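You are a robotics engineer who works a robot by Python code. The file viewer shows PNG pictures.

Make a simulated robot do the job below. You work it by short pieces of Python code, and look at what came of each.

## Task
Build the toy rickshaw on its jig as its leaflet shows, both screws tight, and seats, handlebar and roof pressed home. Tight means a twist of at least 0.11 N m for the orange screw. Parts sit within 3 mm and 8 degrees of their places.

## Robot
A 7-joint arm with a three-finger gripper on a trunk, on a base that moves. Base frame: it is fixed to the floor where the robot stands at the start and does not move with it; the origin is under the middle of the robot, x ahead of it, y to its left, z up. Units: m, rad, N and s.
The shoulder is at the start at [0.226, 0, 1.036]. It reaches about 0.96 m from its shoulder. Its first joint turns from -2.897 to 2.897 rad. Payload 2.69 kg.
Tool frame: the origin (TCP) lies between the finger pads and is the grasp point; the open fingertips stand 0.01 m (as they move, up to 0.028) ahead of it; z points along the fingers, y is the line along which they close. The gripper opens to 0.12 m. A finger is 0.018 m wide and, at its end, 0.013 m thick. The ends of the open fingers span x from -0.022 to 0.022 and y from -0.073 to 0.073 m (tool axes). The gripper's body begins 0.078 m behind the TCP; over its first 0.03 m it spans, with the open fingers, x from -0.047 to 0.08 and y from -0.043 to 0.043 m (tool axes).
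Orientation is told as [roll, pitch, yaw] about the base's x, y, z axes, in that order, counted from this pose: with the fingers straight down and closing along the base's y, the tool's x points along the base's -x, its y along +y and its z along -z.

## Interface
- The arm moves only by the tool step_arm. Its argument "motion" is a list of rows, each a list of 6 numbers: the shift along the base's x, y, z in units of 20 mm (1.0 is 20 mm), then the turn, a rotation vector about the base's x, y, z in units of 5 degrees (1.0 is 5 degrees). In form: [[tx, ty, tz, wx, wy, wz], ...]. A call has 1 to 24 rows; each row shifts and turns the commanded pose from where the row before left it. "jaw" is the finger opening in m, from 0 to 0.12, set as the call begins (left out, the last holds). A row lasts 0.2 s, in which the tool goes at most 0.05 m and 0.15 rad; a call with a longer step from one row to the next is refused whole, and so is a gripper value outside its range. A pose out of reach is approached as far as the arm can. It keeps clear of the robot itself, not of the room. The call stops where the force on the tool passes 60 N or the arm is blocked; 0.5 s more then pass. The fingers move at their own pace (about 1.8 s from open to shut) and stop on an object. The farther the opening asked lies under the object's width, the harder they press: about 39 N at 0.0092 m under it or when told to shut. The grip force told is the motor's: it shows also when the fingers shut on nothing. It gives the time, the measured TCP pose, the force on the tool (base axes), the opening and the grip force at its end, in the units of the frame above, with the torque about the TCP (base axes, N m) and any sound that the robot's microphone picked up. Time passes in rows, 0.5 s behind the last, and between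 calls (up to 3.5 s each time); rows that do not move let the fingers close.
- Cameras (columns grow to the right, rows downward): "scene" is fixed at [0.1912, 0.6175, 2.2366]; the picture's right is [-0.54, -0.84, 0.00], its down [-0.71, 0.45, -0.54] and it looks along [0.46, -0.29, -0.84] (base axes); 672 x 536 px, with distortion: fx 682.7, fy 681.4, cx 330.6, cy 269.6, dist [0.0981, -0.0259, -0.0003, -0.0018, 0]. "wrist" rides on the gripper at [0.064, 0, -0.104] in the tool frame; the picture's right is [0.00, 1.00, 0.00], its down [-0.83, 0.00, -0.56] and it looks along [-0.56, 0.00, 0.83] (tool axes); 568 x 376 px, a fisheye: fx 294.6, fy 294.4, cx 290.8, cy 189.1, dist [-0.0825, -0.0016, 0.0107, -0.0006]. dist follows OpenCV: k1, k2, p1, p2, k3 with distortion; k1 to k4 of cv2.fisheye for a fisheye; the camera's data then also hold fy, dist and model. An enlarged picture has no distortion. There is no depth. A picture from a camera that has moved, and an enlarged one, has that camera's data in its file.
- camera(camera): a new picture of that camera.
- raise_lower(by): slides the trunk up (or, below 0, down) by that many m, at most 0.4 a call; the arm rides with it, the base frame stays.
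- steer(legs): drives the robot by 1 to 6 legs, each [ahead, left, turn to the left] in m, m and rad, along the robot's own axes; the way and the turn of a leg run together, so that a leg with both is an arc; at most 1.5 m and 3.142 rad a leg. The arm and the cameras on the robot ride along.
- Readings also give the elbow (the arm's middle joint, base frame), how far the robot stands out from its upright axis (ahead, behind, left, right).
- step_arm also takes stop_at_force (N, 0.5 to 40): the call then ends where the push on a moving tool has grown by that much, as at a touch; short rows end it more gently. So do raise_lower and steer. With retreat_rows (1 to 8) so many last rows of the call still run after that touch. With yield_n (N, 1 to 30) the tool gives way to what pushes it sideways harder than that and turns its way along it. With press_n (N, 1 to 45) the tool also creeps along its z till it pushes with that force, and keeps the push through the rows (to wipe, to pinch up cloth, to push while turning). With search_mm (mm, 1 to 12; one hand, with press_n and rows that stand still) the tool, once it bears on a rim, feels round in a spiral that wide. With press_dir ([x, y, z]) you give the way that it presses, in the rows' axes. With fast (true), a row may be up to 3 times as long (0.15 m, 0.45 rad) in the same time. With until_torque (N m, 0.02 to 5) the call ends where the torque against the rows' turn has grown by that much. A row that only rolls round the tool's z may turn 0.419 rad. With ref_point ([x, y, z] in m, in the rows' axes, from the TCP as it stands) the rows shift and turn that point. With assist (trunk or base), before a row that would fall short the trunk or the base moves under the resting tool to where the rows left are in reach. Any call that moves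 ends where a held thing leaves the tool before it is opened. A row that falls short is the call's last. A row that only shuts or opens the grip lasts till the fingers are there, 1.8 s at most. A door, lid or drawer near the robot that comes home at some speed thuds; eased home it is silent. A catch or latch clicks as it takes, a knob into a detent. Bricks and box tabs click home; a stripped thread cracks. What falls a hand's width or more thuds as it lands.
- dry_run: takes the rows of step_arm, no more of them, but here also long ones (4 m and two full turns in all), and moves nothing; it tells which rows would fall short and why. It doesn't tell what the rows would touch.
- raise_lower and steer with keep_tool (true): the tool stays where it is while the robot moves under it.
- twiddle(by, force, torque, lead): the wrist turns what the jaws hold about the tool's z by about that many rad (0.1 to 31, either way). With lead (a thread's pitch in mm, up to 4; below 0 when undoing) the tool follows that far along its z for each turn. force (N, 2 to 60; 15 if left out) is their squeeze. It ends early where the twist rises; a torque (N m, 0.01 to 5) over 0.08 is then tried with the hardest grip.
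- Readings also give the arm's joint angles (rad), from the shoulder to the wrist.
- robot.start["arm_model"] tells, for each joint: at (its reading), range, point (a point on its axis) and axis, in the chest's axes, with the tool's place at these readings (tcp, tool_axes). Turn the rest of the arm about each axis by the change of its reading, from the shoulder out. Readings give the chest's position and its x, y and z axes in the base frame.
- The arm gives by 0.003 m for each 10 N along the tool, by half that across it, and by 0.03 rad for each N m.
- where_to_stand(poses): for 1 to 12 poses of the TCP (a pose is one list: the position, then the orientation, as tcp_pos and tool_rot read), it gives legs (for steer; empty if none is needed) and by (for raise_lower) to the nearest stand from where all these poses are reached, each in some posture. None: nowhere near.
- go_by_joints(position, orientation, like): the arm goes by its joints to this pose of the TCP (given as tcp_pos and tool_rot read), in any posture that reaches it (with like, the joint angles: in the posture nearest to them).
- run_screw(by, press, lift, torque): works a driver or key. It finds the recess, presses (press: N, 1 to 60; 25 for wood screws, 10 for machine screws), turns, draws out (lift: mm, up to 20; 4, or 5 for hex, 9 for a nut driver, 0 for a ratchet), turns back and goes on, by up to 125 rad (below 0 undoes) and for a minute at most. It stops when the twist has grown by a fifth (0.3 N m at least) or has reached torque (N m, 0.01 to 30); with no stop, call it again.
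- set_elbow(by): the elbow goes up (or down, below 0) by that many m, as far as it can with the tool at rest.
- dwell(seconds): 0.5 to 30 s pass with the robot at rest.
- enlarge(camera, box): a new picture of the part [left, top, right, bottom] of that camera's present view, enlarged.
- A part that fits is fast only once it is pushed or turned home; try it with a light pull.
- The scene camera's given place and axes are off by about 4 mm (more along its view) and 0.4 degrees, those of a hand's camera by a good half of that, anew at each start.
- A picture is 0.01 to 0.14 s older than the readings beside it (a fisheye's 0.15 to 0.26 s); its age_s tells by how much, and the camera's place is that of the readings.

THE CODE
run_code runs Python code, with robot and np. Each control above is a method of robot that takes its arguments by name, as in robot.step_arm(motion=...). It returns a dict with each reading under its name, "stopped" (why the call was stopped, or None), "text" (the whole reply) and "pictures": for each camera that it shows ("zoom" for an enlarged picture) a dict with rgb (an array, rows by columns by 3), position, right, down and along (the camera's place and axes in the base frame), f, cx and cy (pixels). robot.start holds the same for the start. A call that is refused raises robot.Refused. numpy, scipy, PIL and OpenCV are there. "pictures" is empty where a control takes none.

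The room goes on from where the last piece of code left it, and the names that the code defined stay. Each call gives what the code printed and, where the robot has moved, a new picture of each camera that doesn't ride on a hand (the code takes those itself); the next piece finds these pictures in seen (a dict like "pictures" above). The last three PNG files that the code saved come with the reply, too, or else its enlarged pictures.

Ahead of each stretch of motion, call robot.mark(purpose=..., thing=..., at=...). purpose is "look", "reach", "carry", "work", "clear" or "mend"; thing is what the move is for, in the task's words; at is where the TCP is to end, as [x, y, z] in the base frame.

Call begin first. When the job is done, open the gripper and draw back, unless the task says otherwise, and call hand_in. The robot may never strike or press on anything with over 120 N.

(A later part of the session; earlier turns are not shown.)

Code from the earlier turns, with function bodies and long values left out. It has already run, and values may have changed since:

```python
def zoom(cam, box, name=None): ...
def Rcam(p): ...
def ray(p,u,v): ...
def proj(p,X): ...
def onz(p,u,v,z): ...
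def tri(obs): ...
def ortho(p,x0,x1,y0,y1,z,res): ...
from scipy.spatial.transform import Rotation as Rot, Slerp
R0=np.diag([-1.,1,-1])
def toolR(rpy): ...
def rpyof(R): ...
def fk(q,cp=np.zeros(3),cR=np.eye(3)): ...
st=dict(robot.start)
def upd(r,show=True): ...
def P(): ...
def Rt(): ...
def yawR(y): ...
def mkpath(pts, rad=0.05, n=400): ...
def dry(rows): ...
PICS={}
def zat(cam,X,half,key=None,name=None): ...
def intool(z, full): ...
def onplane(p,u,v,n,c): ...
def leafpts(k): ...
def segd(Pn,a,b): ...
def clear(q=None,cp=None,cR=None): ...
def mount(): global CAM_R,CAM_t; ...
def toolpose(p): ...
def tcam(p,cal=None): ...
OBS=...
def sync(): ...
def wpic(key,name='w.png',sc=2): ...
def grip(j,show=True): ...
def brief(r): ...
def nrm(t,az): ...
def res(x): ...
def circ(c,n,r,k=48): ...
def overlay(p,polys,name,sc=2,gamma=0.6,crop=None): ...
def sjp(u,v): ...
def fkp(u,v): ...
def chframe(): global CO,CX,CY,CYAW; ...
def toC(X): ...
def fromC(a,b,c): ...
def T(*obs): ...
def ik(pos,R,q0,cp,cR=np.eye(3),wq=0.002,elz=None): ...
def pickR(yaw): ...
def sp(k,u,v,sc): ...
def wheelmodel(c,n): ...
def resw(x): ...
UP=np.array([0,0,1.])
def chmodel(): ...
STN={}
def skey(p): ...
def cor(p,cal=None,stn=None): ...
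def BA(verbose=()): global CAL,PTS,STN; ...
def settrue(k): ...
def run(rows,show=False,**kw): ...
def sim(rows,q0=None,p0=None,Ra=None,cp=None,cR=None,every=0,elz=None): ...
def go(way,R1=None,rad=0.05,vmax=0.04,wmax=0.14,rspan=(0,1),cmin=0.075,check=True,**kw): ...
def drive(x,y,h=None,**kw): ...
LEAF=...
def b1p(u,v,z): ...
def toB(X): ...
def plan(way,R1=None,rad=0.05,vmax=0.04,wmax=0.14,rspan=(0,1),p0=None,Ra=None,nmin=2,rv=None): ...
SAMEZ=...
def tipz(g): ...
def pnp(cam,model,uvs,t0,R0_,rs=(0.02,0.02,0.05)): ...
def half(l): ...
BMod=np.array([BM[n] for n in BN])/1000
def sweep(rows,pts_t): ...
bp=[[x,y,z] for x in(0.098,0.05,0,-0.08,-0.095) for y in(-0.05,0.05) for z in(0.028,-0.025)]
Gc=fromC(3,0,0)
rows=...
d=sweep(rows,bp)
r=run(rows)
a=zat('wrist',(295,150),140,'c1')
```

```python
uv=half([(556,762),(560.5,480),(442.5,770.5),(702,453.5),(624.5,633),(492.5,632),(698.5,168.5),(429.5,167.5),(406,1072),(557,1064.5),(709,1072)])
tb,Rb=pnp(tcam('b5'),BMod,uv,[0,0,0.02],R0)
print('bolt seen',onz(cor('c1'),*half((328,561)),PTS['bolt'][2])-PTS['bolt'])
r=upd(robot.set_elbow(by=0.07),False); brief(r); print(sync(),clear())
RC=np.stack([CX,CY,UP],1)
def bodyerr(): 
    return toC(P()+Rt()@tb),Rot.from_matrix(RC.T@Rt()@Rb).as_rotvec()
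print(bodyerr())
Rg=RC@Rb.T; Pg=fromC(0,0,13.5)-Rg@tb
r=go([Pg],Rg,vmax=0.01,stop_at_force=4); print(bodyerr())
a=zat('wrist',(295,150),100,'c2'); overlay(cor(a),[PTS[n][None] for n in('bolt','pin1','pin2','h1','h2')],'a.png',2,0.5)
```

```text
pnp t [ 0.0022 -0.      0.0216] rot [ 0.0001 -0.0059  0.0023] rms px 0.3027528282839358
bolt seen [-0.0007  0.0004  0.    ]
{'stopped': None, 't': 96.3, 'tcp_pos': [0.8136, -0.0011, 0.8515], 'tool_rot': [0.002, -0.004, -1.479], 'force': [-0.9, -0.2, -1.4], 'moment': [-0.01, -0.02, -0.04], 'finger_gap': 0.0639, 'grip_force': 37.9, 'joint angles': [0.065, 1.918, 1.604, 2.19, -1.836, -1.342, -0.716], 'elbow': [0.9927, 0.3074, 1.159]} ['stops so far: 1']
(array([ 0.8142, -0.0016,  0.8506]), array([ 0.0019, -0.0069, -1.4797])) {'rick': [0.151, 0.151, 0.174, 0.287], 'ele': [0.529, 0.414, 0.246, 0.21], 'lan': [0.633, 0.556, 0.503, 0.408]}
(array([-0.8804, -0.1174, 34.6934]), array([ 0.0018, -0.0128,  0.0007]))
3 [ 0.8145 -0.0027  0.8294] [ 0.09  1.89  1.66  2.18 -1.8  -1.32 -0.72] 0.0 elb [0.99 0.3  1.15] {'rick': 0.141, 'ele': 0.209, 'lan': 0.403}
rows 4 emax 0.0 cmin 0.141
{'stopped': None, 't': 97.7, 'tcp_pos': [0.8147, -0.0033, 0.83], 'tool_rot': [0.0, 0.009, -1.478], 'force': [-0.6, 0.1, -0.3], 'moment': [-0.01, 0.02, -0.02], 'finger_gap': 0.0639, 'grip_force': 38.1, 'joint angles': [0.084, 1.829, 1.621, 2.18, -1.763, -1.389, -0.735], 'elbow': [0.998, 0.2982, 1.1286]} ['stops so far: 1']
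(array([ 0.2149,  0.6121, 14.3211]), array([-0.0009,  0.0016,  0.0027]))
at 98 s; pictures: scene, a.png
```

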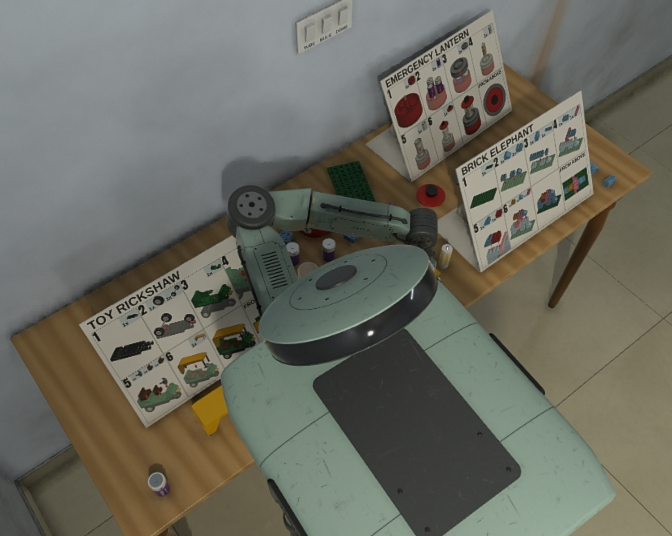

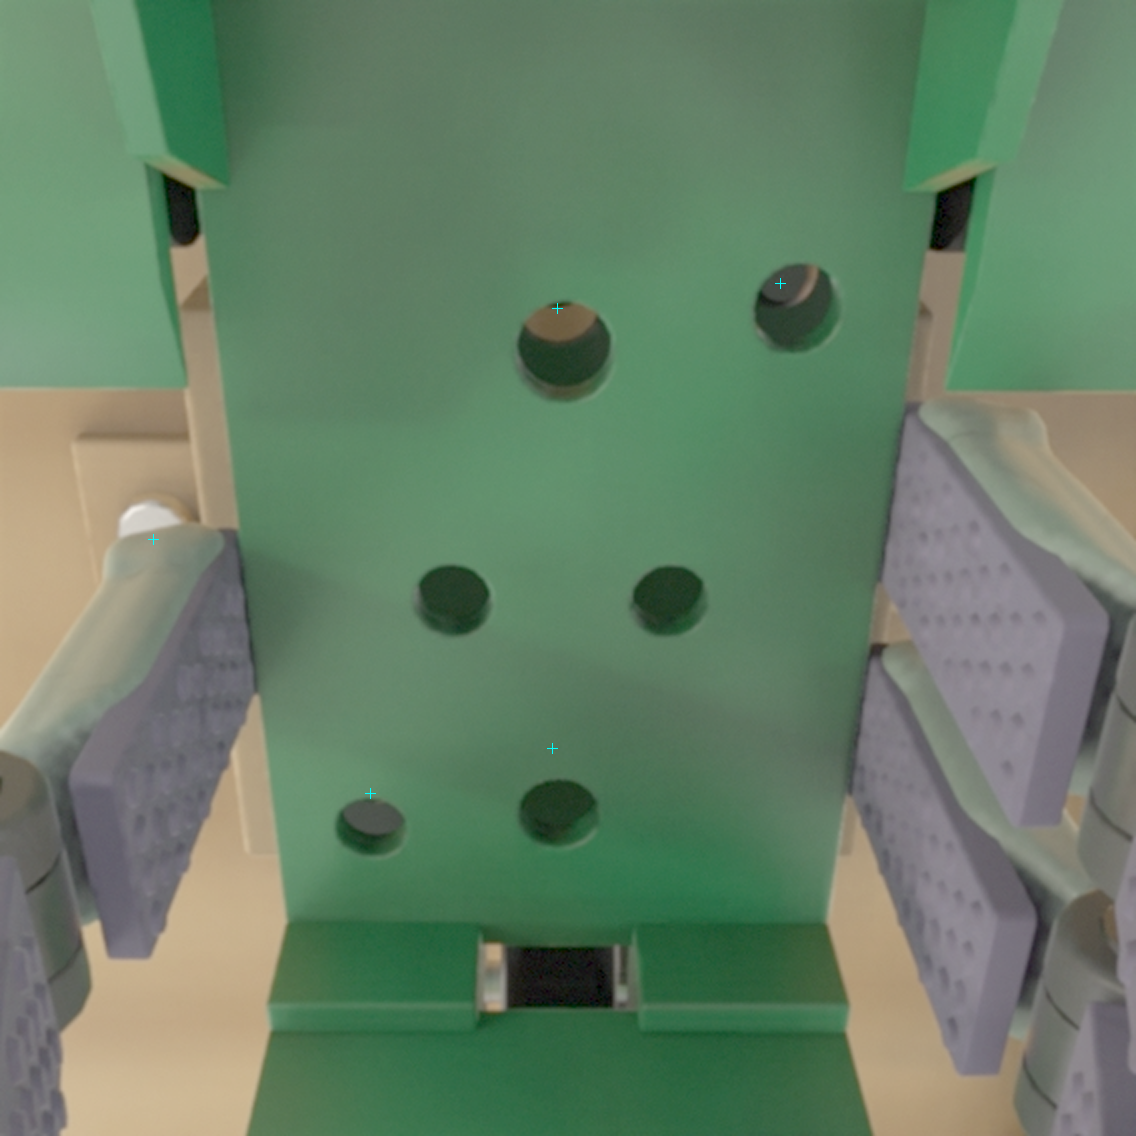

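```python
r=go([P()+[0,0,-0.0115]-CY*0.0003],None,vmax=0.003,stop_at_force=8); print(bodyerr())
a=zat('wrist',(295,150),100,'c3'); overlay(cor(a),[PTS[n][None] for n in('bolt','pin1','pin2','h1','h2')],'a.png',2,0.5)
```

```text
4 [ 0.8149 -0.0029  0.8187] [ 0.09  1.82  1.65  2.18 -1.73 -1.37 -0.74] 0.0 elb [1.   0.3  1.12] {'rick': 0.114, 'ele': 0.208, 'lan': 0.401}
rows 5 emax 0.0 cmin 0.114
{'stopped': "stopped in row 4: the force on the tool changed by as much as was asked; the commanded pose now lies on the row's line, as far along as the tool got", 't': 99.0, 'tcp_pos': [0.8147, -0.0041, 0.8305], 'tool_rot': [-0.002, 0.001, -1.478], 'force': [0.7, 0.1, 0.3], 'moment': [-0.02, -0.01, -0.01], 'finger_gap': 0.0639, 'grip_force': 38.5, 'joint angles': [0.082, 1.824, 1.621, 2.183, -1.756, -1.386, -0.738], 'elbow': [1.0042, 0.2993, 1.1274]} ['stops so far: 1', "stopped in row 4: the force on the tool changed by as much as was asked; the commanded pose now lies on the row's line, as far along as the tool got"]
(array([ 1.7601,  0.3748, 14.4817]), array([ 0.0002, -0.0014,  0.0016]))
at 99 s; pictures: scene, a.png
```

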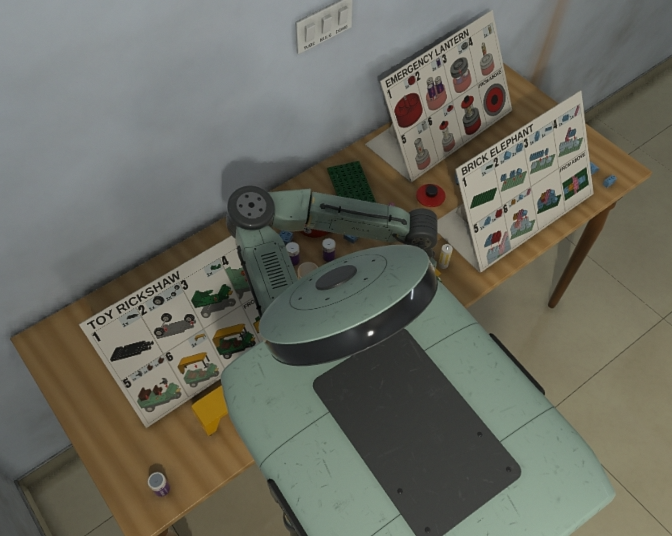

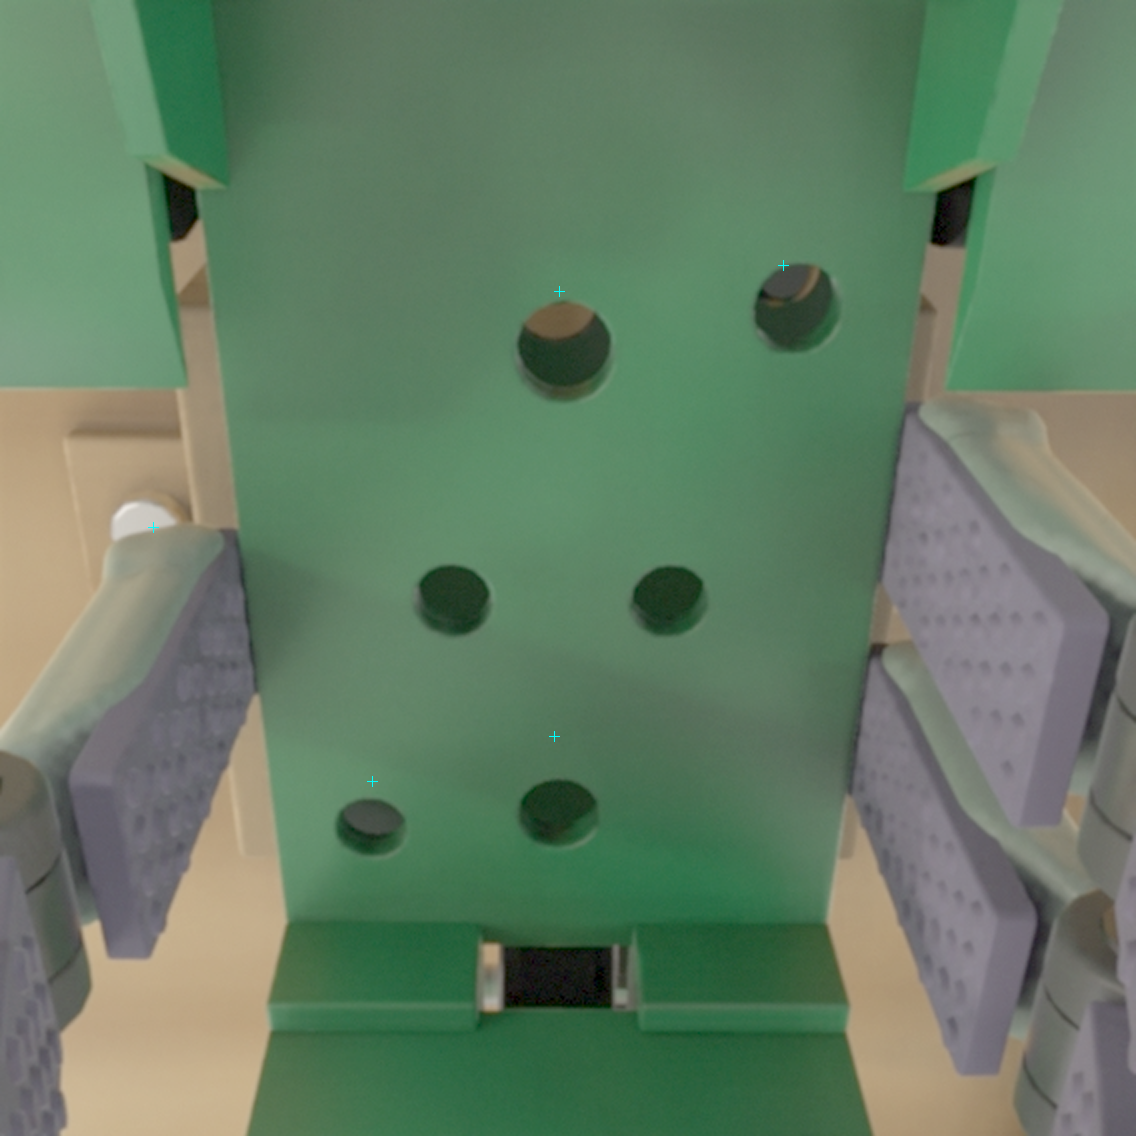

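```python
sync()
a=zat('wrist',fromC(-28,11,12),34,'c3a'); overlay(cor(a),[],'a.png',1.5,0.45)
a=zat('wrist',fromC(26,-11,12),34,'c3b'); overlay(cor(a),[],'b.png',1.5,0.45)
a=zat('scene',fromC(40,0,12),45); overlay(cor(a),[],'c.png',1,0.6)
```

```text
at 99 s; pictures: a.png, b.png, c.png
```

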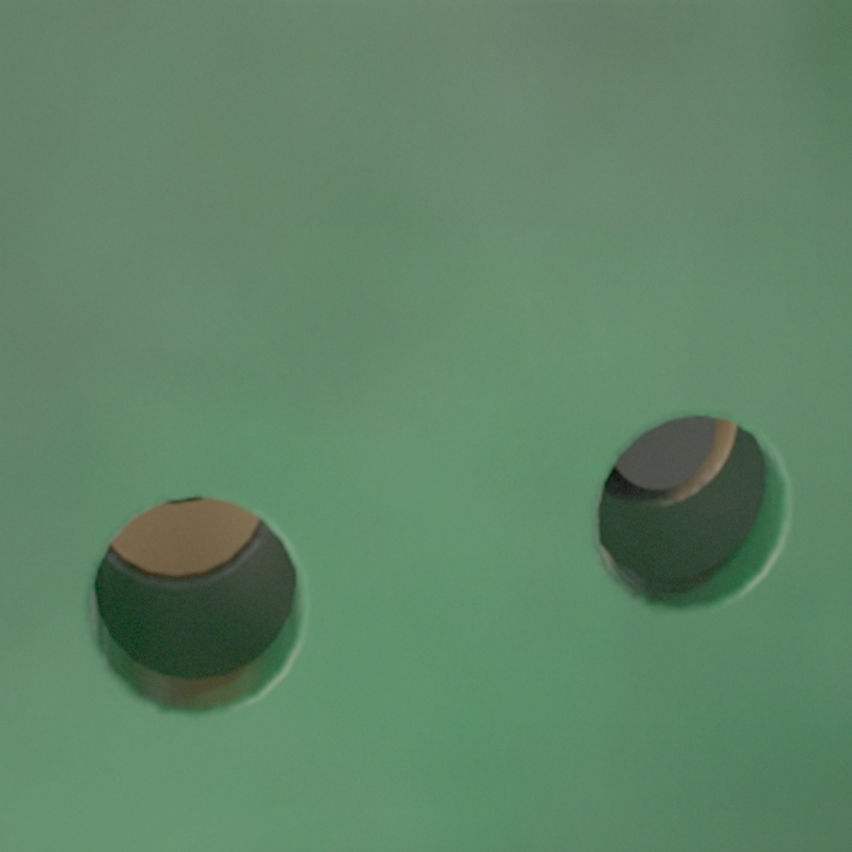

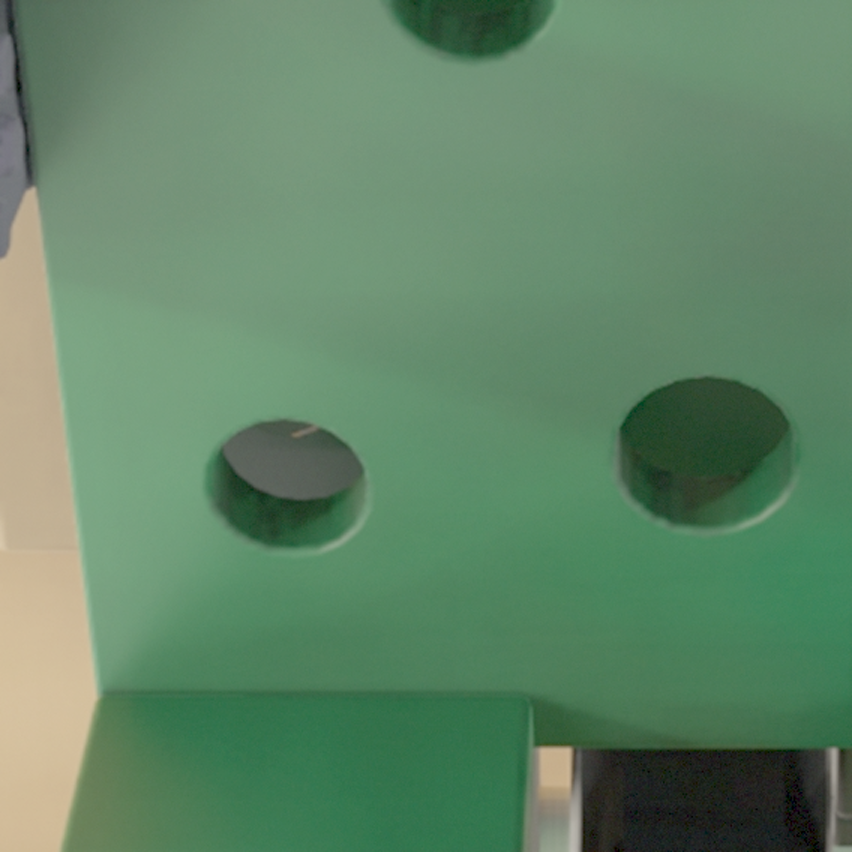

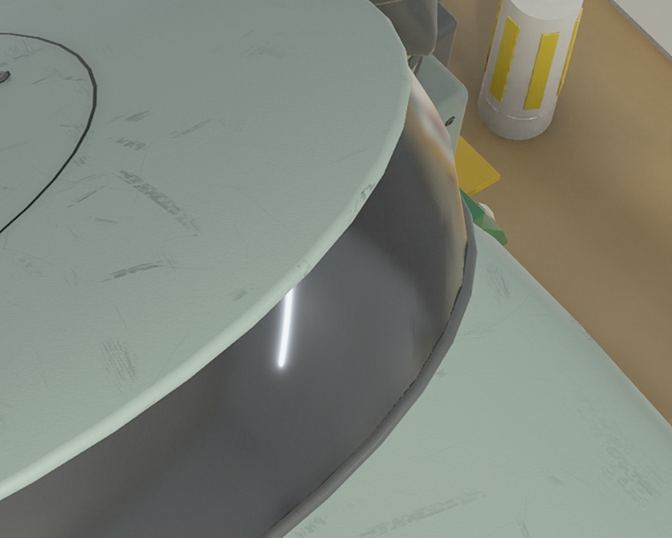

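```python
def inbody(k):
    a=tcam(k); q=dict(a); q['position']=Rb.T@(a['position']-tb); q['right'],q['down'],q['along']=Rcam(a)@Rb; return q
def s15(u,v): return (u+.5)/1.5-.5,(v+.5)/1.5-.5
def fitcirc(P2):
    P2=np.array(P2)[:,:2]; A=np.c_[2*P2,np.ones(len(P2))]; x=np.linalg.lstsq(A,(P2**2).sum(1),rcond=None)[0]; return x[:2],np.sqrt(x[2]+x[:2]@x[:2])
A_=inbody('c3a');B_=inbody('c3b');C_=inbody('c3');C2=inbody('c2')
print('chassis: pin2',toC(PTS['pin2']),'pin1',toC(PTS['pin1']),'bolt',toC(PTS['bolt']))
print('hole p2',fitcirc([onz(A_,*s15(*uv),0)*1000 for uv in[(597,520),(700,414),(790,500),(680,609),(760,575),(620,455)]]))
for h in(13,14.5,16):
    print(h,'pin2',fitcirc([onz(A_,*s15(*uv),(7-h)/1000)*1000 for uv in[(616,468),(632,484),(655,490),(685,481),(706,459),(715,430)]]),
     'h2',fitcirc([onz(A_,*s15(*uv),(-h)/1000)*1000 for uv in[(106,549),(135,573),(178,582),(220,573),(250,550),(264,522)]]),
     'pin1rim',onz(B_,*s15(303,431),(7-h)/1000)*1000,'bolt',onz(C_,*half((144,531)),(toC(PTS['bolt'])[2]-h)/1000)*1000)
```

```text
chassis: pin2 [-29.5839  20.9901   6.1768] pin1 [ 27.3926 -21.1269   7.3676] bolt [ 11.4838 -52.2803 -29.2683]
hole p2 (array([-29.3327,  21.0997]), np.float64(4.066672175945752))
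13 pin2 (array([-31.1888,  20.4075]), np.float64(2.347469176619895)) h2 (array([-27.1414,  -0.6627]), np.float64(4.354436141590393)) pin1rim [ 27.9441 -20.7928  -6.    ] bolt [  9.4807 -53.5284 -42.2683]
14.5 pin2 (array([-30.8524,  20.6564]), np.float64(2.372965666556903)) h2 (array([-26.7794,  -0.6437]), np.float64(4.399449302771272)) pin1rim [ 28.9227 -20.9914  -7.5   ] bolt [ 10.0969 -53.9673 -43.7683]
16 pin2 (array([-30.5161,  20.9052]), np.float64(2.3984621564945656)) h2 (array([-26.4175,  -0.6247]), np.float64(4.444462463952457)) pin1rim [ 29.9013 -21.1901  -9.    ] bolt [ 10.7131 -54.4062 -45.2683]
at 99 s; pictures: none, as the robot has not moved
```

```python
def rel(d,n=1,**kw):
    r=run([list(np.array(d)/0.02/n)+[0,0,0]]*n,**kw); brief(r); sync(); return r
rel(-CX*0.0014-CY*0.0007+[0,0,-0.001],2); print(bodyerr())
a=zat('wrist',fromC(-28,11,12),34,'c4a'); A_=inbody('c4a'); h=0.0135
overlay(A_,[circ([-0.0295,0.021,0.007-h],UP,0.00237),circ([-0.0255,0,-h],UP,0.0044)],'a.png',1.5,0.45)
```

```text
{'stopped': None, 't': 99.6, 'tcp_pos': [0.8139, -0.0036, 0.8292], 'tool_rot': [-0.003, 0.016, -1.479], 'force': [0.5, 0.6, -0.7], 'moment': [-0.01, -0.01, 0.01], 'finger_gap': 0.0639, 'grip_force': 38.5, 'joint angles': [0.087, 1.824, 1.625, 2.178, -1.763, -1.393, -0.737], 'elbow': [1.0016, 0.2967, 1.1219]} ['stops so far: 1']
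(array([-1.0967,  0.1275, 12.2546]), array([-0.0022,  0.0094,  0.0019]))
at 100 s; pictures: scene, a.png
```

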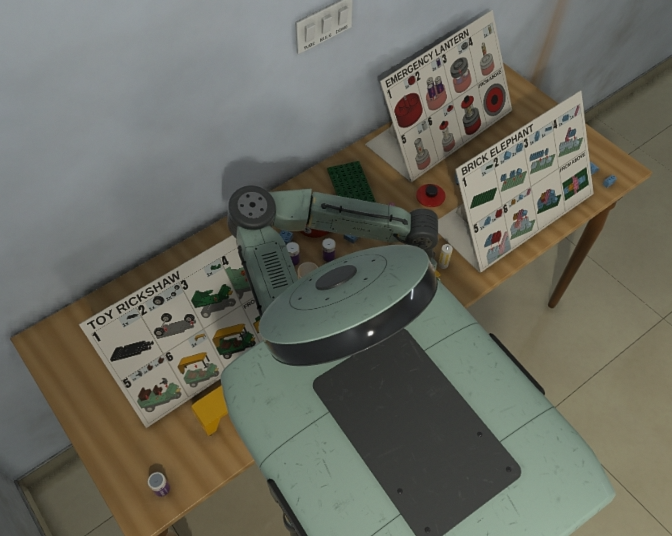

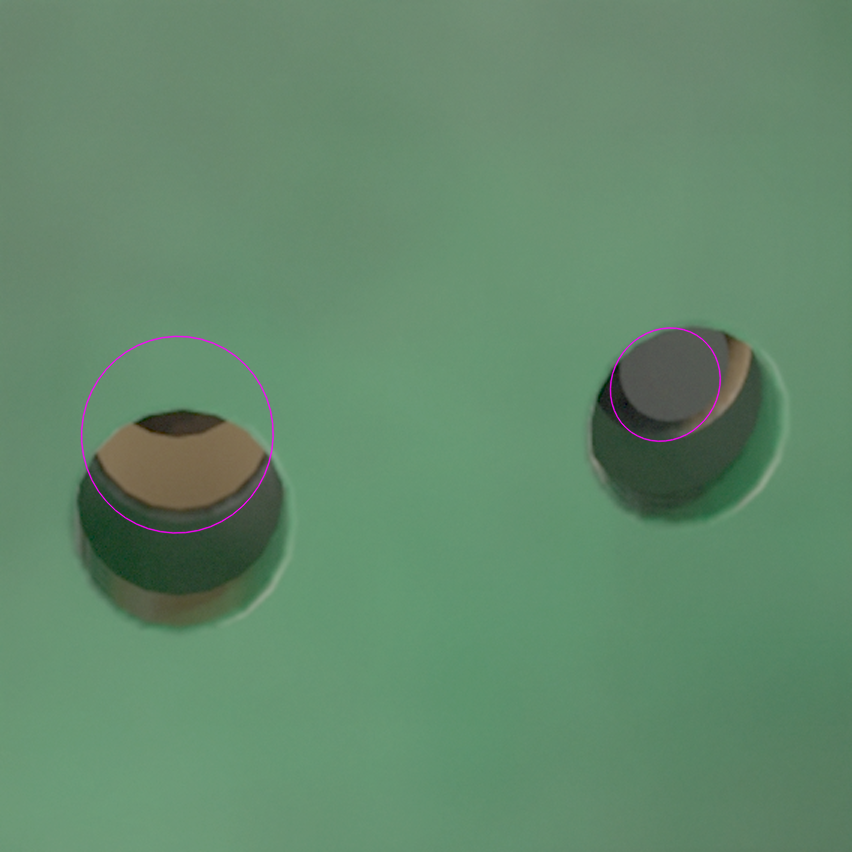

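```python
rows=[list((-CX*0.0008+np.array([0,0,-0.0005]))/0.02)+[0,0,0]]+[[0,0,-0.1,0,0,0]]*5
r=run(rows,stop_at_force=10); brief(r); sync(); print(bodyerr())
a=zat('wrist',(295,150),100,'c5'); overlay(cor(a),[],'a.png',2,0.5)
```

```text
{'stopped': "stopped in row 6: the force on the tool changed by as much as was asked; the commanded pose now lies on the row's line, as far along as the tool got", 't': 101.6, 'tcp_pos': [0.8129, -0.0016, 0.8228], 'tool_rot': [0.0, 0.002, -1.481], 'force': [-0.1, 0.4, 0.2], 'moment': [-0.1, -0.04, 0.01], 'finger_gap': 0.0639, 'grip_force': 37.8, 'joint angles': [0.084, 1.813, 1.635, 2.192, -1.735, -1.381, -0.747], 'elbow': [1.0027, 0.2955, 1.1225]} ['stops so far: 1', "stopped in row 6: the force on the tool changed by as much as was asked; the commanded pose now lies on the row's line, as far along as the tool got"]
(array([-1.1319, -0.8494,  6.0463]), array([ 0.0003, -0.0039, -0.0005]))
at 102 s; pictures: scene, a.png
```

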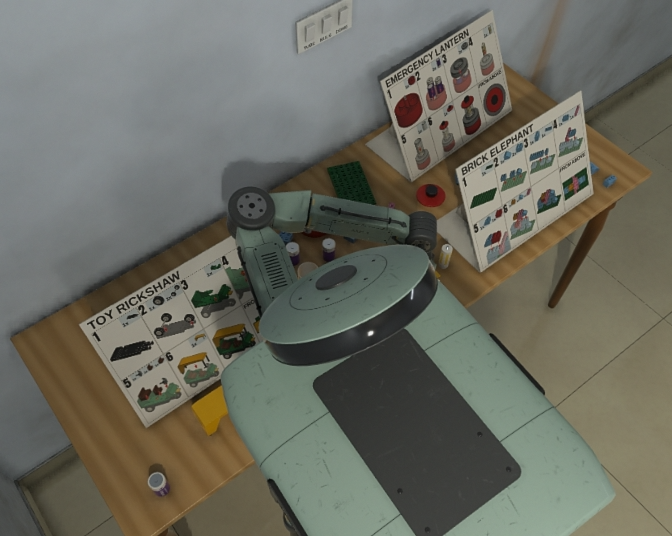

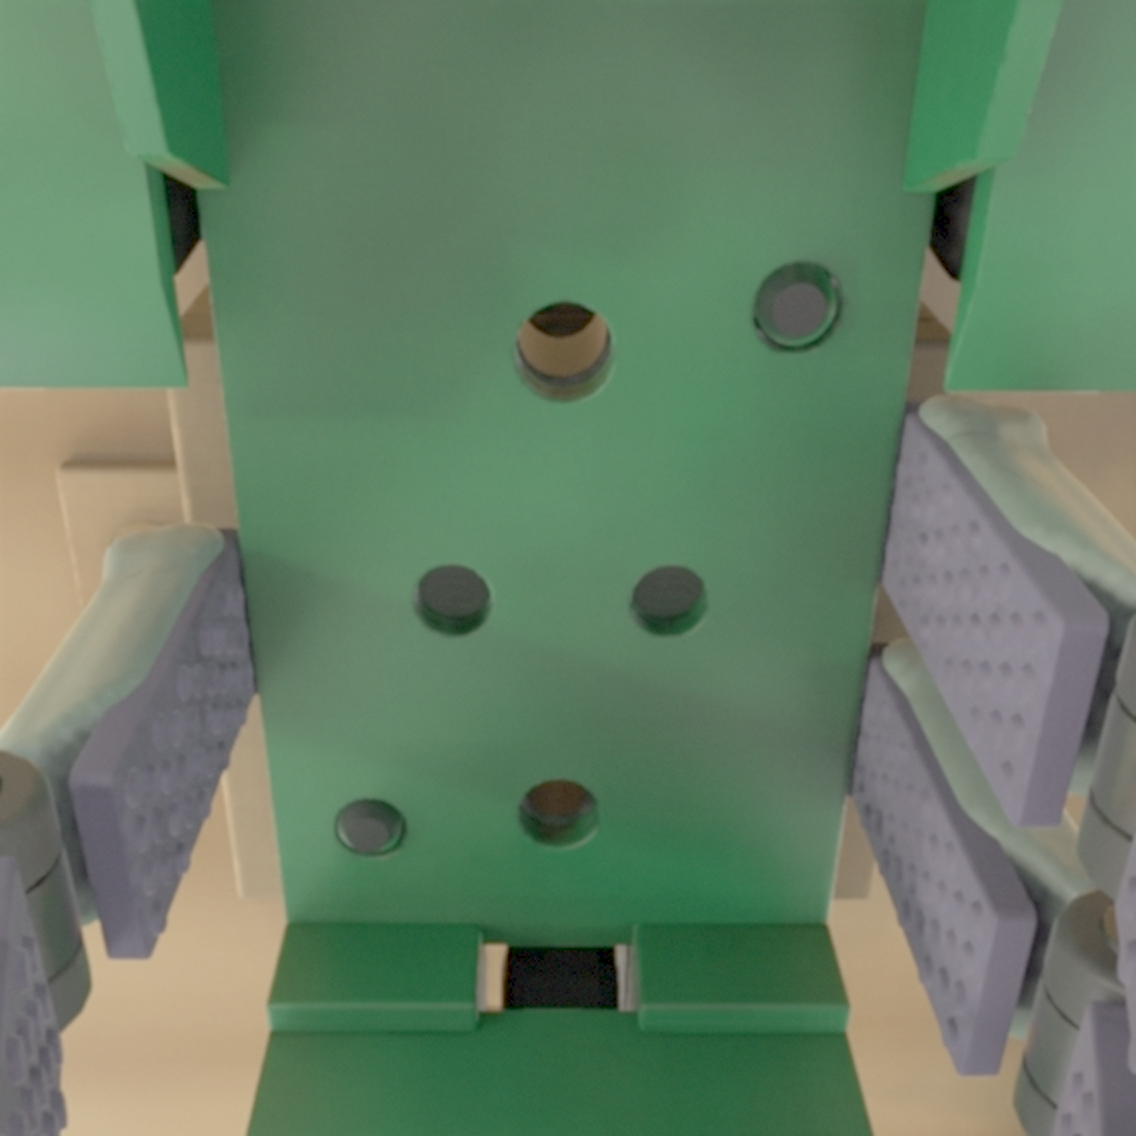

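```python
robot.mark(purpose='clear',thing='body',at=(P()+[0,0,0.08]).round(4).tolist())
r=grip(0.078,False); brief(r); sync()
a=zat('wrist',(295,150),100,'c6'); overlay(cor(a),[],'b.png',1,0.5)
r=go([P()+[0,0,0.075],[0.90,-0.055,0.915]],yawR(CYAW),rad=0.04); print(clear())
robot.mark(purpose='reach',thing='first screw',at=[0.942,-0.084,0.804])
drive(0.17,0.05,0.0,keep_tool=True); print(clear(),P())
wpic('s0','w.png'); a=zat('scene',fromC(0,0,10),55,'sj3'); overlay(cor(a),[],'a.png',1.5,0.7)
```

```text
{'stopped': None, 't': 102.3, 'tcp_pos': [0.8134, -0.0012, 0.8228], 'tool_rot': [-0.002, 0.015, -1.48], 'force': [1.0, -0.9, 0.0], 'moment': [-0.01, -0.01, -0.01], 'finger_gap': 0.0774, 'grip_force': 0.1, 'joint angles': [0.087, 1.813, 1.637, 2.183, -1.745, -1.389, -0.74], 'elbow': [1.0047, 0.2983, 1.1188]} ['mean force: [-0.08, -0.18, 0.08]', 'stops so far: 1']
6 [ 0.9   -0.055  0.915] [ 0.1   1.87  1.5   1.84 -1.88 -1.55 -0.44] 0.0 elb [0.99 0.29 1.15] {'rick': 0.14, 'ele': 0.149, 'lan': 0.335}
rows 7 emax 0.0 cmin 0.119
{'stopped': None, 't': 104.1, 'tcp_pos': [0.8978, -0.0539, 0.9173], 'tool_rot': [0.001, 0.001, -1.481], 'force': [-0.7, 0.2, 0.1], 'moment': [0.0, 0.04, -0.01], 'finger_gap': 0.0774, 'grip_force': 0.2, 'joint angles': [0.099, 1.876, 1.497, 1.848, -1.885, -1.555, -0.452], 'elbow': [0.9945, 0.2932, 1.1493]} ['stops so far: 1']
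{'rick': [0.141, 0.141, 0.179, 0.326], 'ele': [0.515, 0.403, 0.203, 0.149], 'lan': [0.618, 0.528, 0.445, 0.337]}
{'stopped': None, 't': 112.5, 'tcp_pos': [0.9023, -0.0646, 0.9173], 'tool_rot': [0.0, -0.006, -1.479], 'force': [0.4, 0.2, 0.6], 'moment': [0.0, 0.0, -0.03], 'finger_gap': 0.0774, 'grip_force': 0.1, 'joint angles': [-0.675, 1.759, 1.438, 1.721, -1.78, -1.667, 0.412], 'elbow': [0.7011, 0.2316, 1.1097]} ['stops so far: 1']
[0.1808, 0.0401, -0.003]
{'rick': [0.354, 0.31, 0.31, 0.334], 'ele': [0.497, 0.4, 0.197, 0.14], 'lan': [0.728, 0.626, 0.44, 0.331]} [ 0.9032 -0.0623  0.9163]
at 113 s; pictures: scene, b.png, w.png, a.png
```

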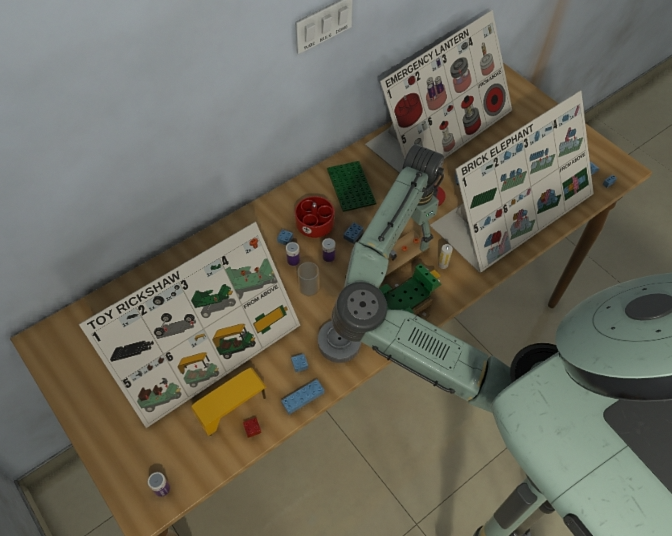

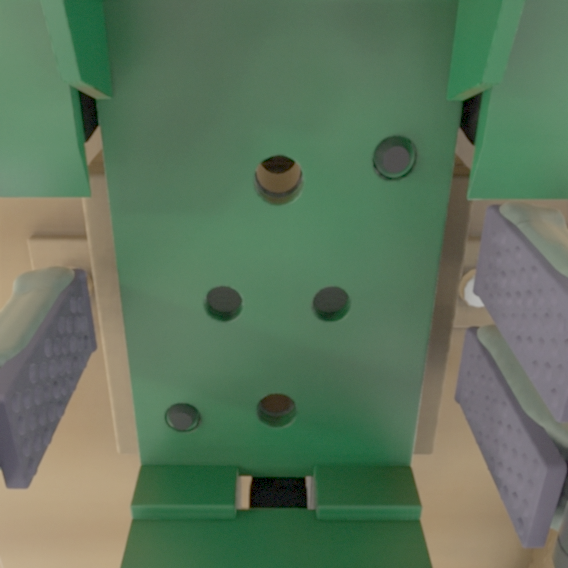

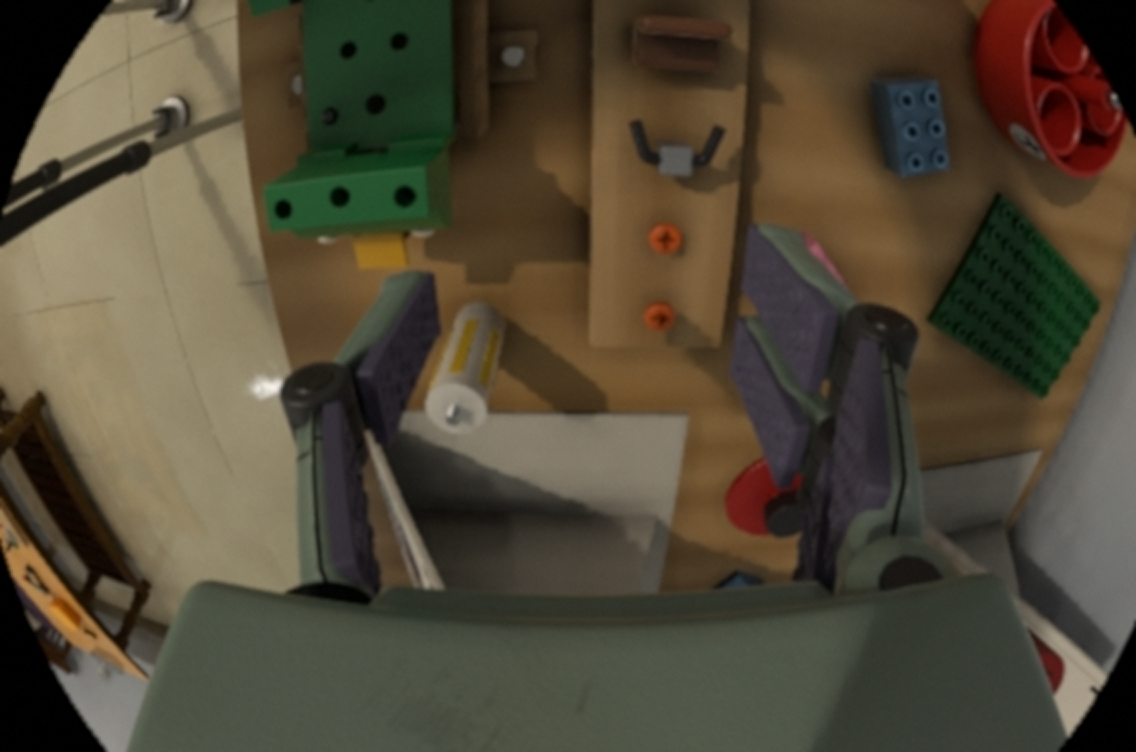

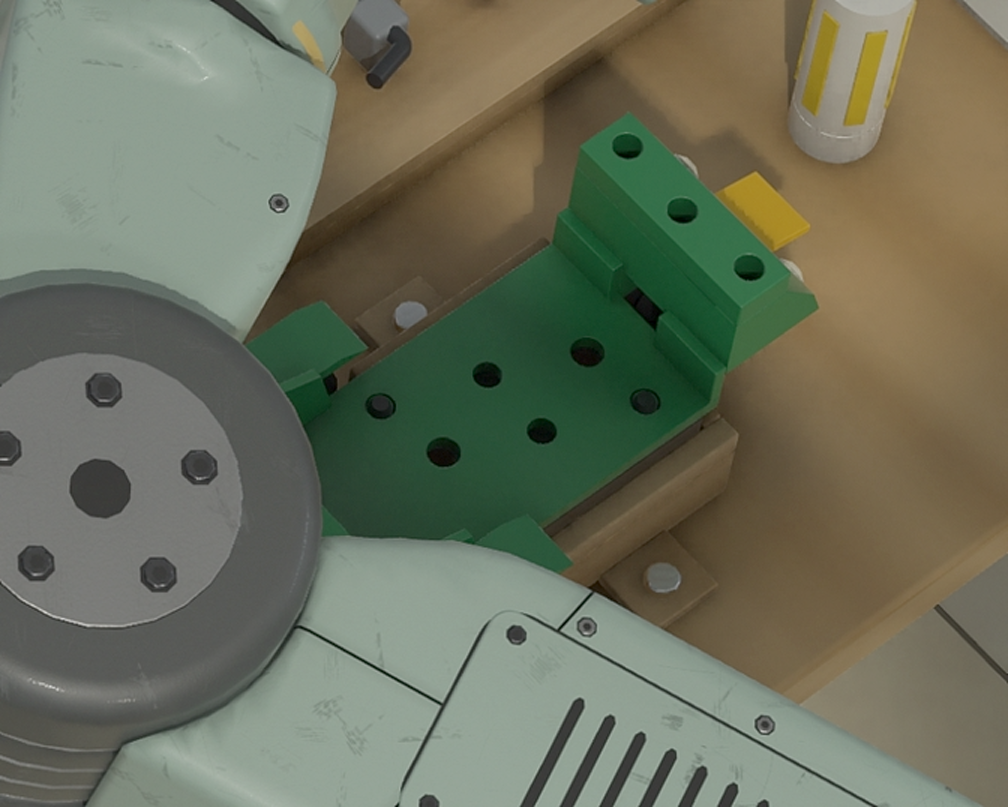

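```python
a=zat('wrist',(333,125),60,'s0scr'); overlay(cor(a),[PTS['sc1'][None],PTS['sc2'][None]],'a.png',2,0.8)
a=zat('wrist',(200,62),72,'s0body'); overlay(cor(a),[PTS['bolt2'][None]],'b.png',2,0.7)
a=zat('wrist',(340,45),60,'s0seat'); overlay(cor(a),[],'c.png',2,0.7)
```

```text
at 113 s; pictures: a.png, b.png, c.png
```

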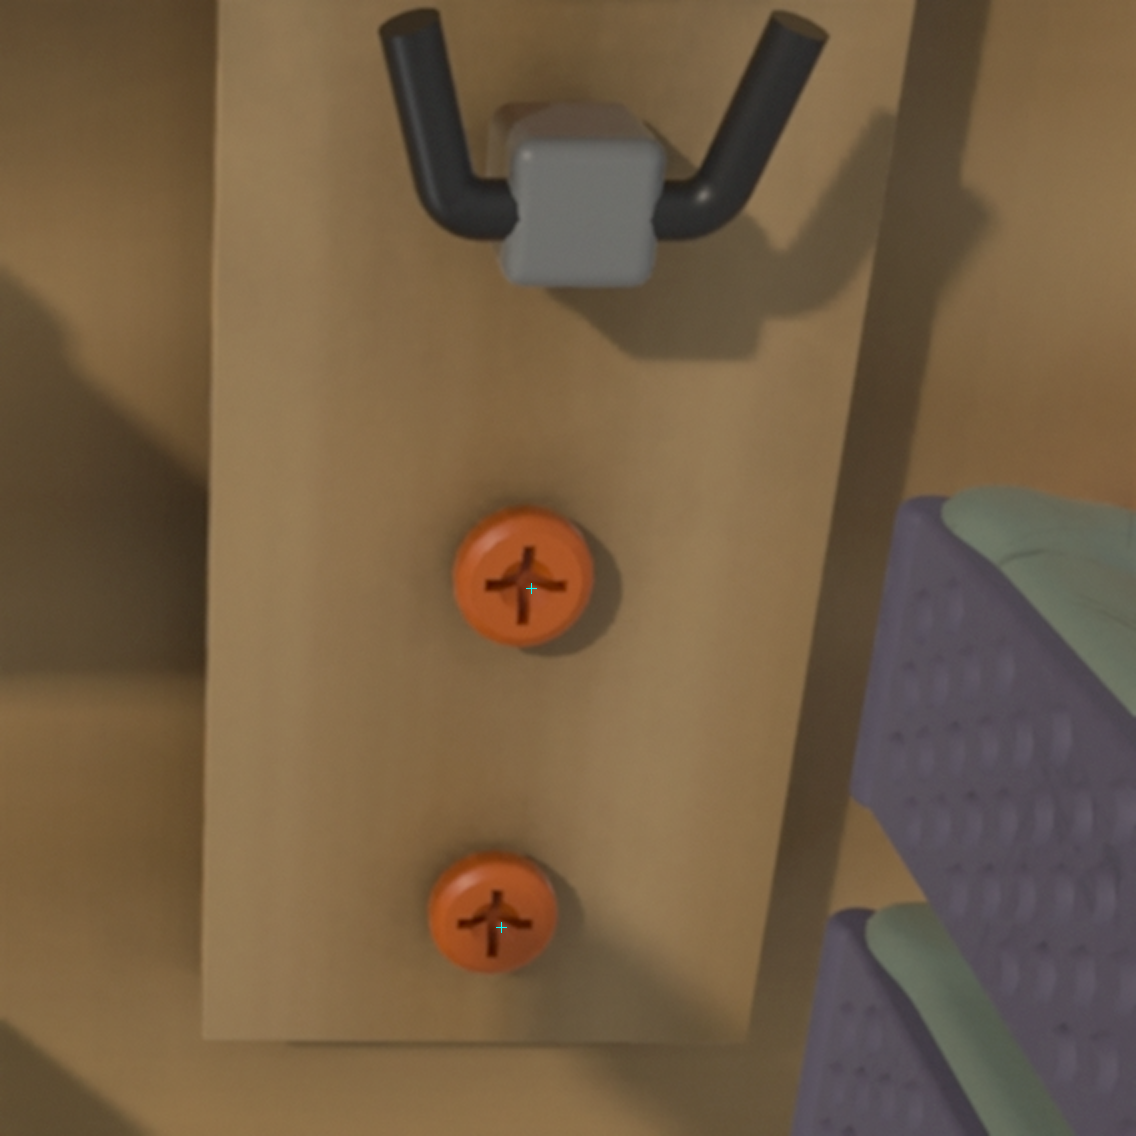

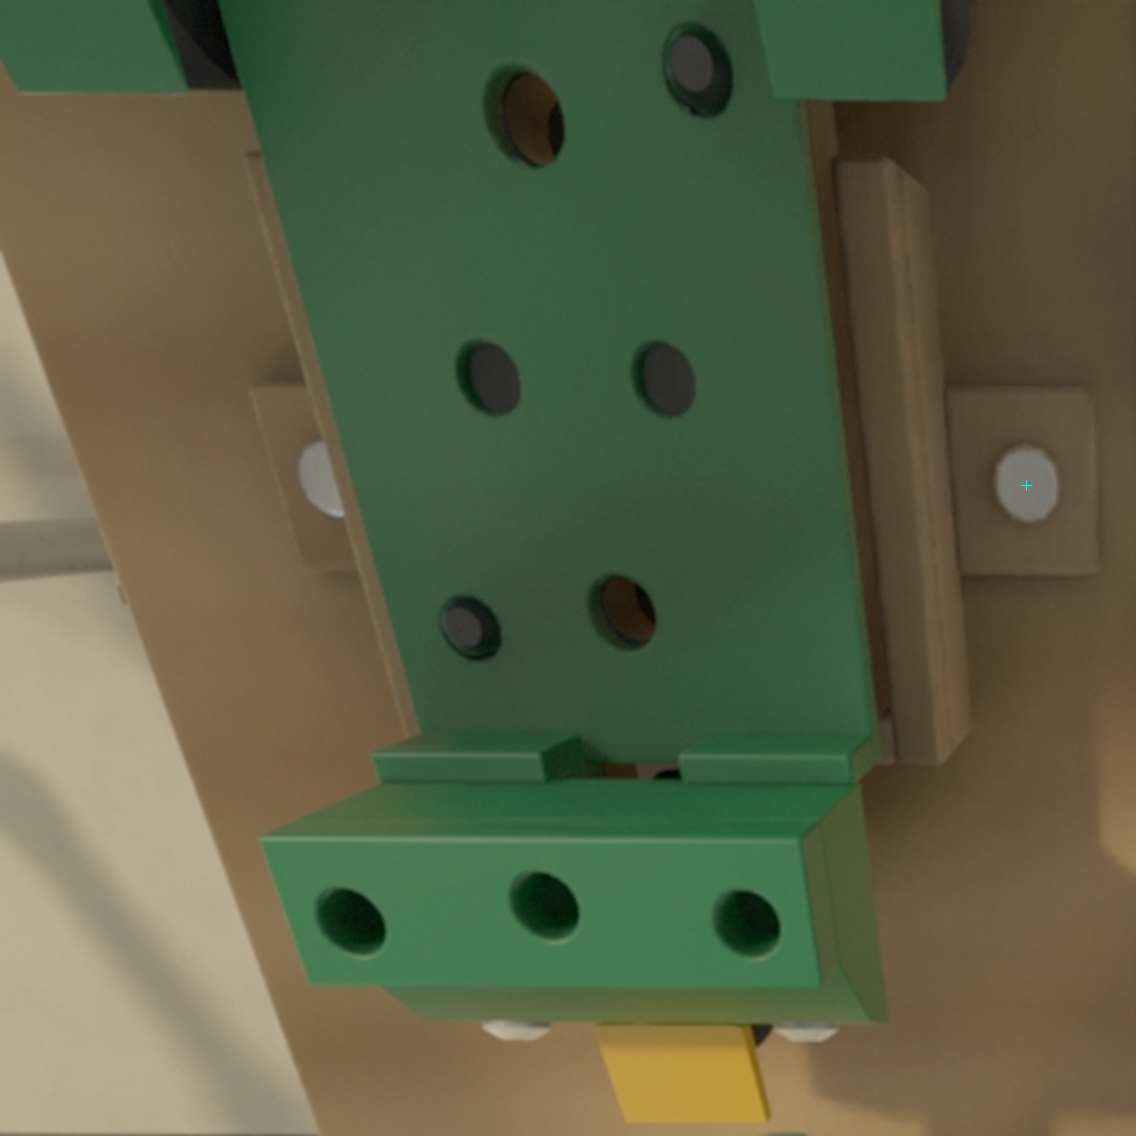

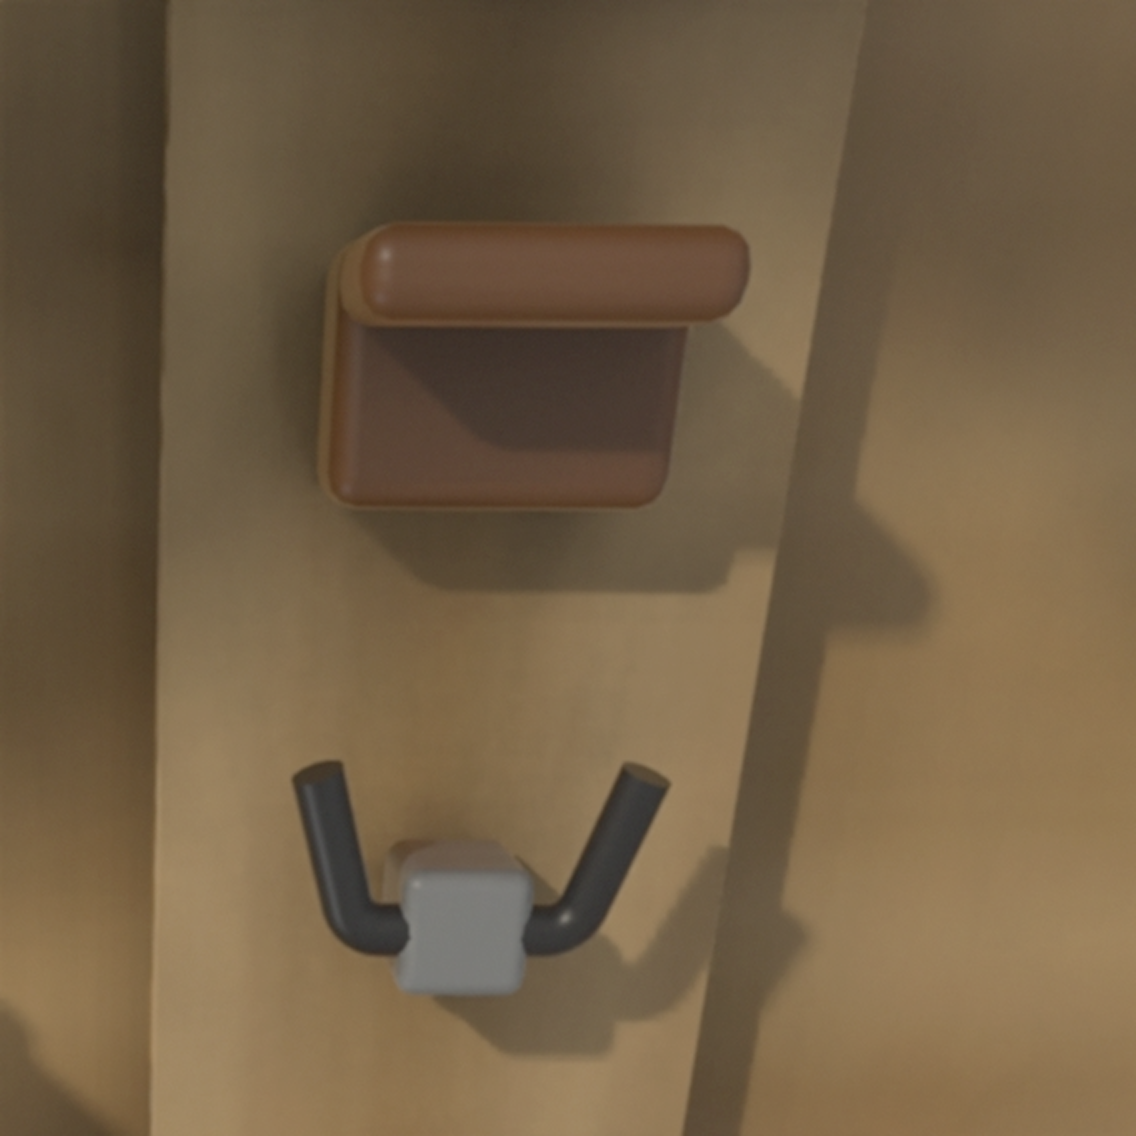

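```python
OBS['sc1']=OBS['sc1'][:3]+[sp('s0scr',526,586,2)]; OBS['sc2'].append(sp('s0scr',495,924,2)); OBS['bolt2']+=[sp('s0body',1027,483,2),sp('sj3',410,315,1.5)]; OBS['bolt'].append(sp('sj3',663,577,1.5))
OBS['sc1'][1]=('p1scr',250.5,327.5); OBS['sc2'][1]=('p1scr',435.5,262)
jb={'J_h1':[(623,611),(587,352),(276.5,410)],'J_h2':[(525,116),(443,452),(279,180)],'J_s1':[(664,378),(486.5,374.5),(331,303.5)],'J_s2':[(488,377),(541.5,430),(223.5,303)],'K_R':[(351,922),(748.5,267)],'K_M':[(544,907),(682,210)],'K_L':[(747,925),(627,146)]}
for n,v in jb.items(): OBS[n]=[sp('s0body',*v[0],2),sp('sj3',*v[1],1.5)]+([('c6',*v[2])] if len(v)>2 else [])
OBS['trayN']=[sp('s0scr',202,1039,2),sp('stray',852,274,1.5),('t0z',15,222)]; OBS['trayF']=[sp('s0scr',747,1042,2),sp('stray',697,125,1.5),('p1scr',512,153)]
OBS['hbN']=[sp('s0scr',409,24,2),sp('stray',511,403,1.5),('p1seat',488,305),('t0z',327,270)]; OBS['hbF']=[sp('s0scr',800,27,2),sp('stray',432,321,1.5),('p1seat',487,197),('t0z',336,343)]
SAMEZ+=[lambda n:n.startswith('J_'),lambda n:n.startswith('K_'),lambda n:n.startswith('tray')]
import time; t0=time.time(); s=BA(('sc1','sc2','trayN','trayF','hbN','hbF','h1')); chframe(); print(time.time()-t0,STN[skey(PICS['s0scr'])])
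for n in list(jb)+['sc1','sc2','hbN','hbF','trayN','trayF']: print(n,toC(PTS[n]))
c=cor('s0scr'); print('head dia',np.linalg.norm(onz(c,*half((453,576)),0.779)-onz(c,*half((594,576)),0.779)))
```

```text
cal [ 0.0023 -0.0021 -0.0066 -0.0023  0.004   0.0036  0.0049 -0.0006 -0.0016  0.0022  0.0022  0.0004] 
sd [0.0003 0.0002 0.0012 0.0012 0.0015 0.0013 0.0035 0.0033 0.0032 0.0019 0.0023 0.0014] 
tipz,ins [ 0.0084  0.0263  0.0256 -0.0001] rms 0.40886746043247035
lanc [ 1.2067 -0.5918  0.8183] [1.1 1.2 1.2 0.6]
h1 [ 0.8163 -0.0259  0.7944] [0.1 0.2 0.1 0.1 0.1 0.3]
sc1 [ 0.9414 -0.0838  0.782 ] [0.6 0.2 0.3 0. ]
sc2 [ 0.9449 -0.1237  0.7819] [0.1 0.1 0.1 0. ]
trayN [ 0.9139 -0.1465  0.7742] [0.2 0.2 0.1]
trayF [ 0.9798 -0.1408  0.7741] [0.3 0.4 0.2]
hbN [ 0.9197 -0.0296  0.7965] [0.1 0.4 0.3 0.5]
hbF [ 0.9533 -0.0265  0.797 ] [0.2 0.2 0.4 0.5]
chassis [ 0.814  -0.0004  0.7944] -1.4830055997660025 0.08779072702889401
3.810570001602173 [ 0.0001 -0.0005  0.0002 -0.0004 -0.      0.0015]
J_h1 [25.168  -0.323   5.7577]
J_h2 [-25.7155  -0.3545   5.7457]
J_s1 [-0.8229 10.6205  5.7545]
J_s2 [ -0.7699 -11.3878   5.7686]
K_R [ 54.2405 -24.3374  50.7902]
K_M [52.3298 -0.5159 50.7929]
K_L [54.3313 23.5051 50.7809]
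sc1 [ 94.2674 119.6209 -12.4528]
sc2 [134.277  119.6046 -12.5567]
hbN [ 38.341  102.7574   2.067 ]
hbF [ 38.2333 136.4604   2.6298]
trayN [154.3278  86.6902 -20.2312]
trayF [154.3669 152.8633 -20.282 ]
head dia 0.014945684339667607
at 113 s; pictures: none, as the robot has not moved
```

```python
sync(); S1p=PTS['sc1']; Rd=yawR(CYAW)
r=go([[S1p[0],S1p[1],0.87],[S1p[0],S1p[1],0.822]],Rd,rad=0.03,vmax=0.025,jaw=0.03); print(P(),S1p)
def screwmodel(top,n=UP):
    top=np.array(top); n=np.array(n,float); return [circ(top-n*0.0015,n,0.0075),circ(top-n*0.005,n,0.0075),top[None]]
a=zat('wrist',S1p+[0,0,0.008],55,'s1'); overlay(cor(a),screwmodel(S1p),'a.png',1.5,0.8)
```

```text
6 [ 0.9414 -0.0838  0.822 ] [-0.57  1.64  1.59  1.59 -1.64 -1.55  0.46] 0.0 elb [0.72 0.2  1.06] {'rick': 0.268, 'ele': 0.118, 'lan': 0.255}
rows 7 emax 0.0 cmin 0.118
{'stopped': None, 't': 114.9, 'tcp_pos': [0.9398, -0.0852, 0.8226], 'tool_rot': [-0.002, -0.007, -1.478], 'force': [-0.7, -0.3, -0.7], 'moment': [-0.03, -0.01, -0.03], 'finger_gap': 0.0303, 'grip_force': 0.1, 'joint angles': [-0.571, 1.632, 1.578, 1.6, -1.635, -1.559, 0.452], 'elbow': [0.7238, 0.2043, 1.0603]} ['stops so far: 1']
[ 0.9404 -0.0852  0.8232] [ 0.9414 -0.0838  0.782 ]
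at 115 s; pictures: scene, a.png
```

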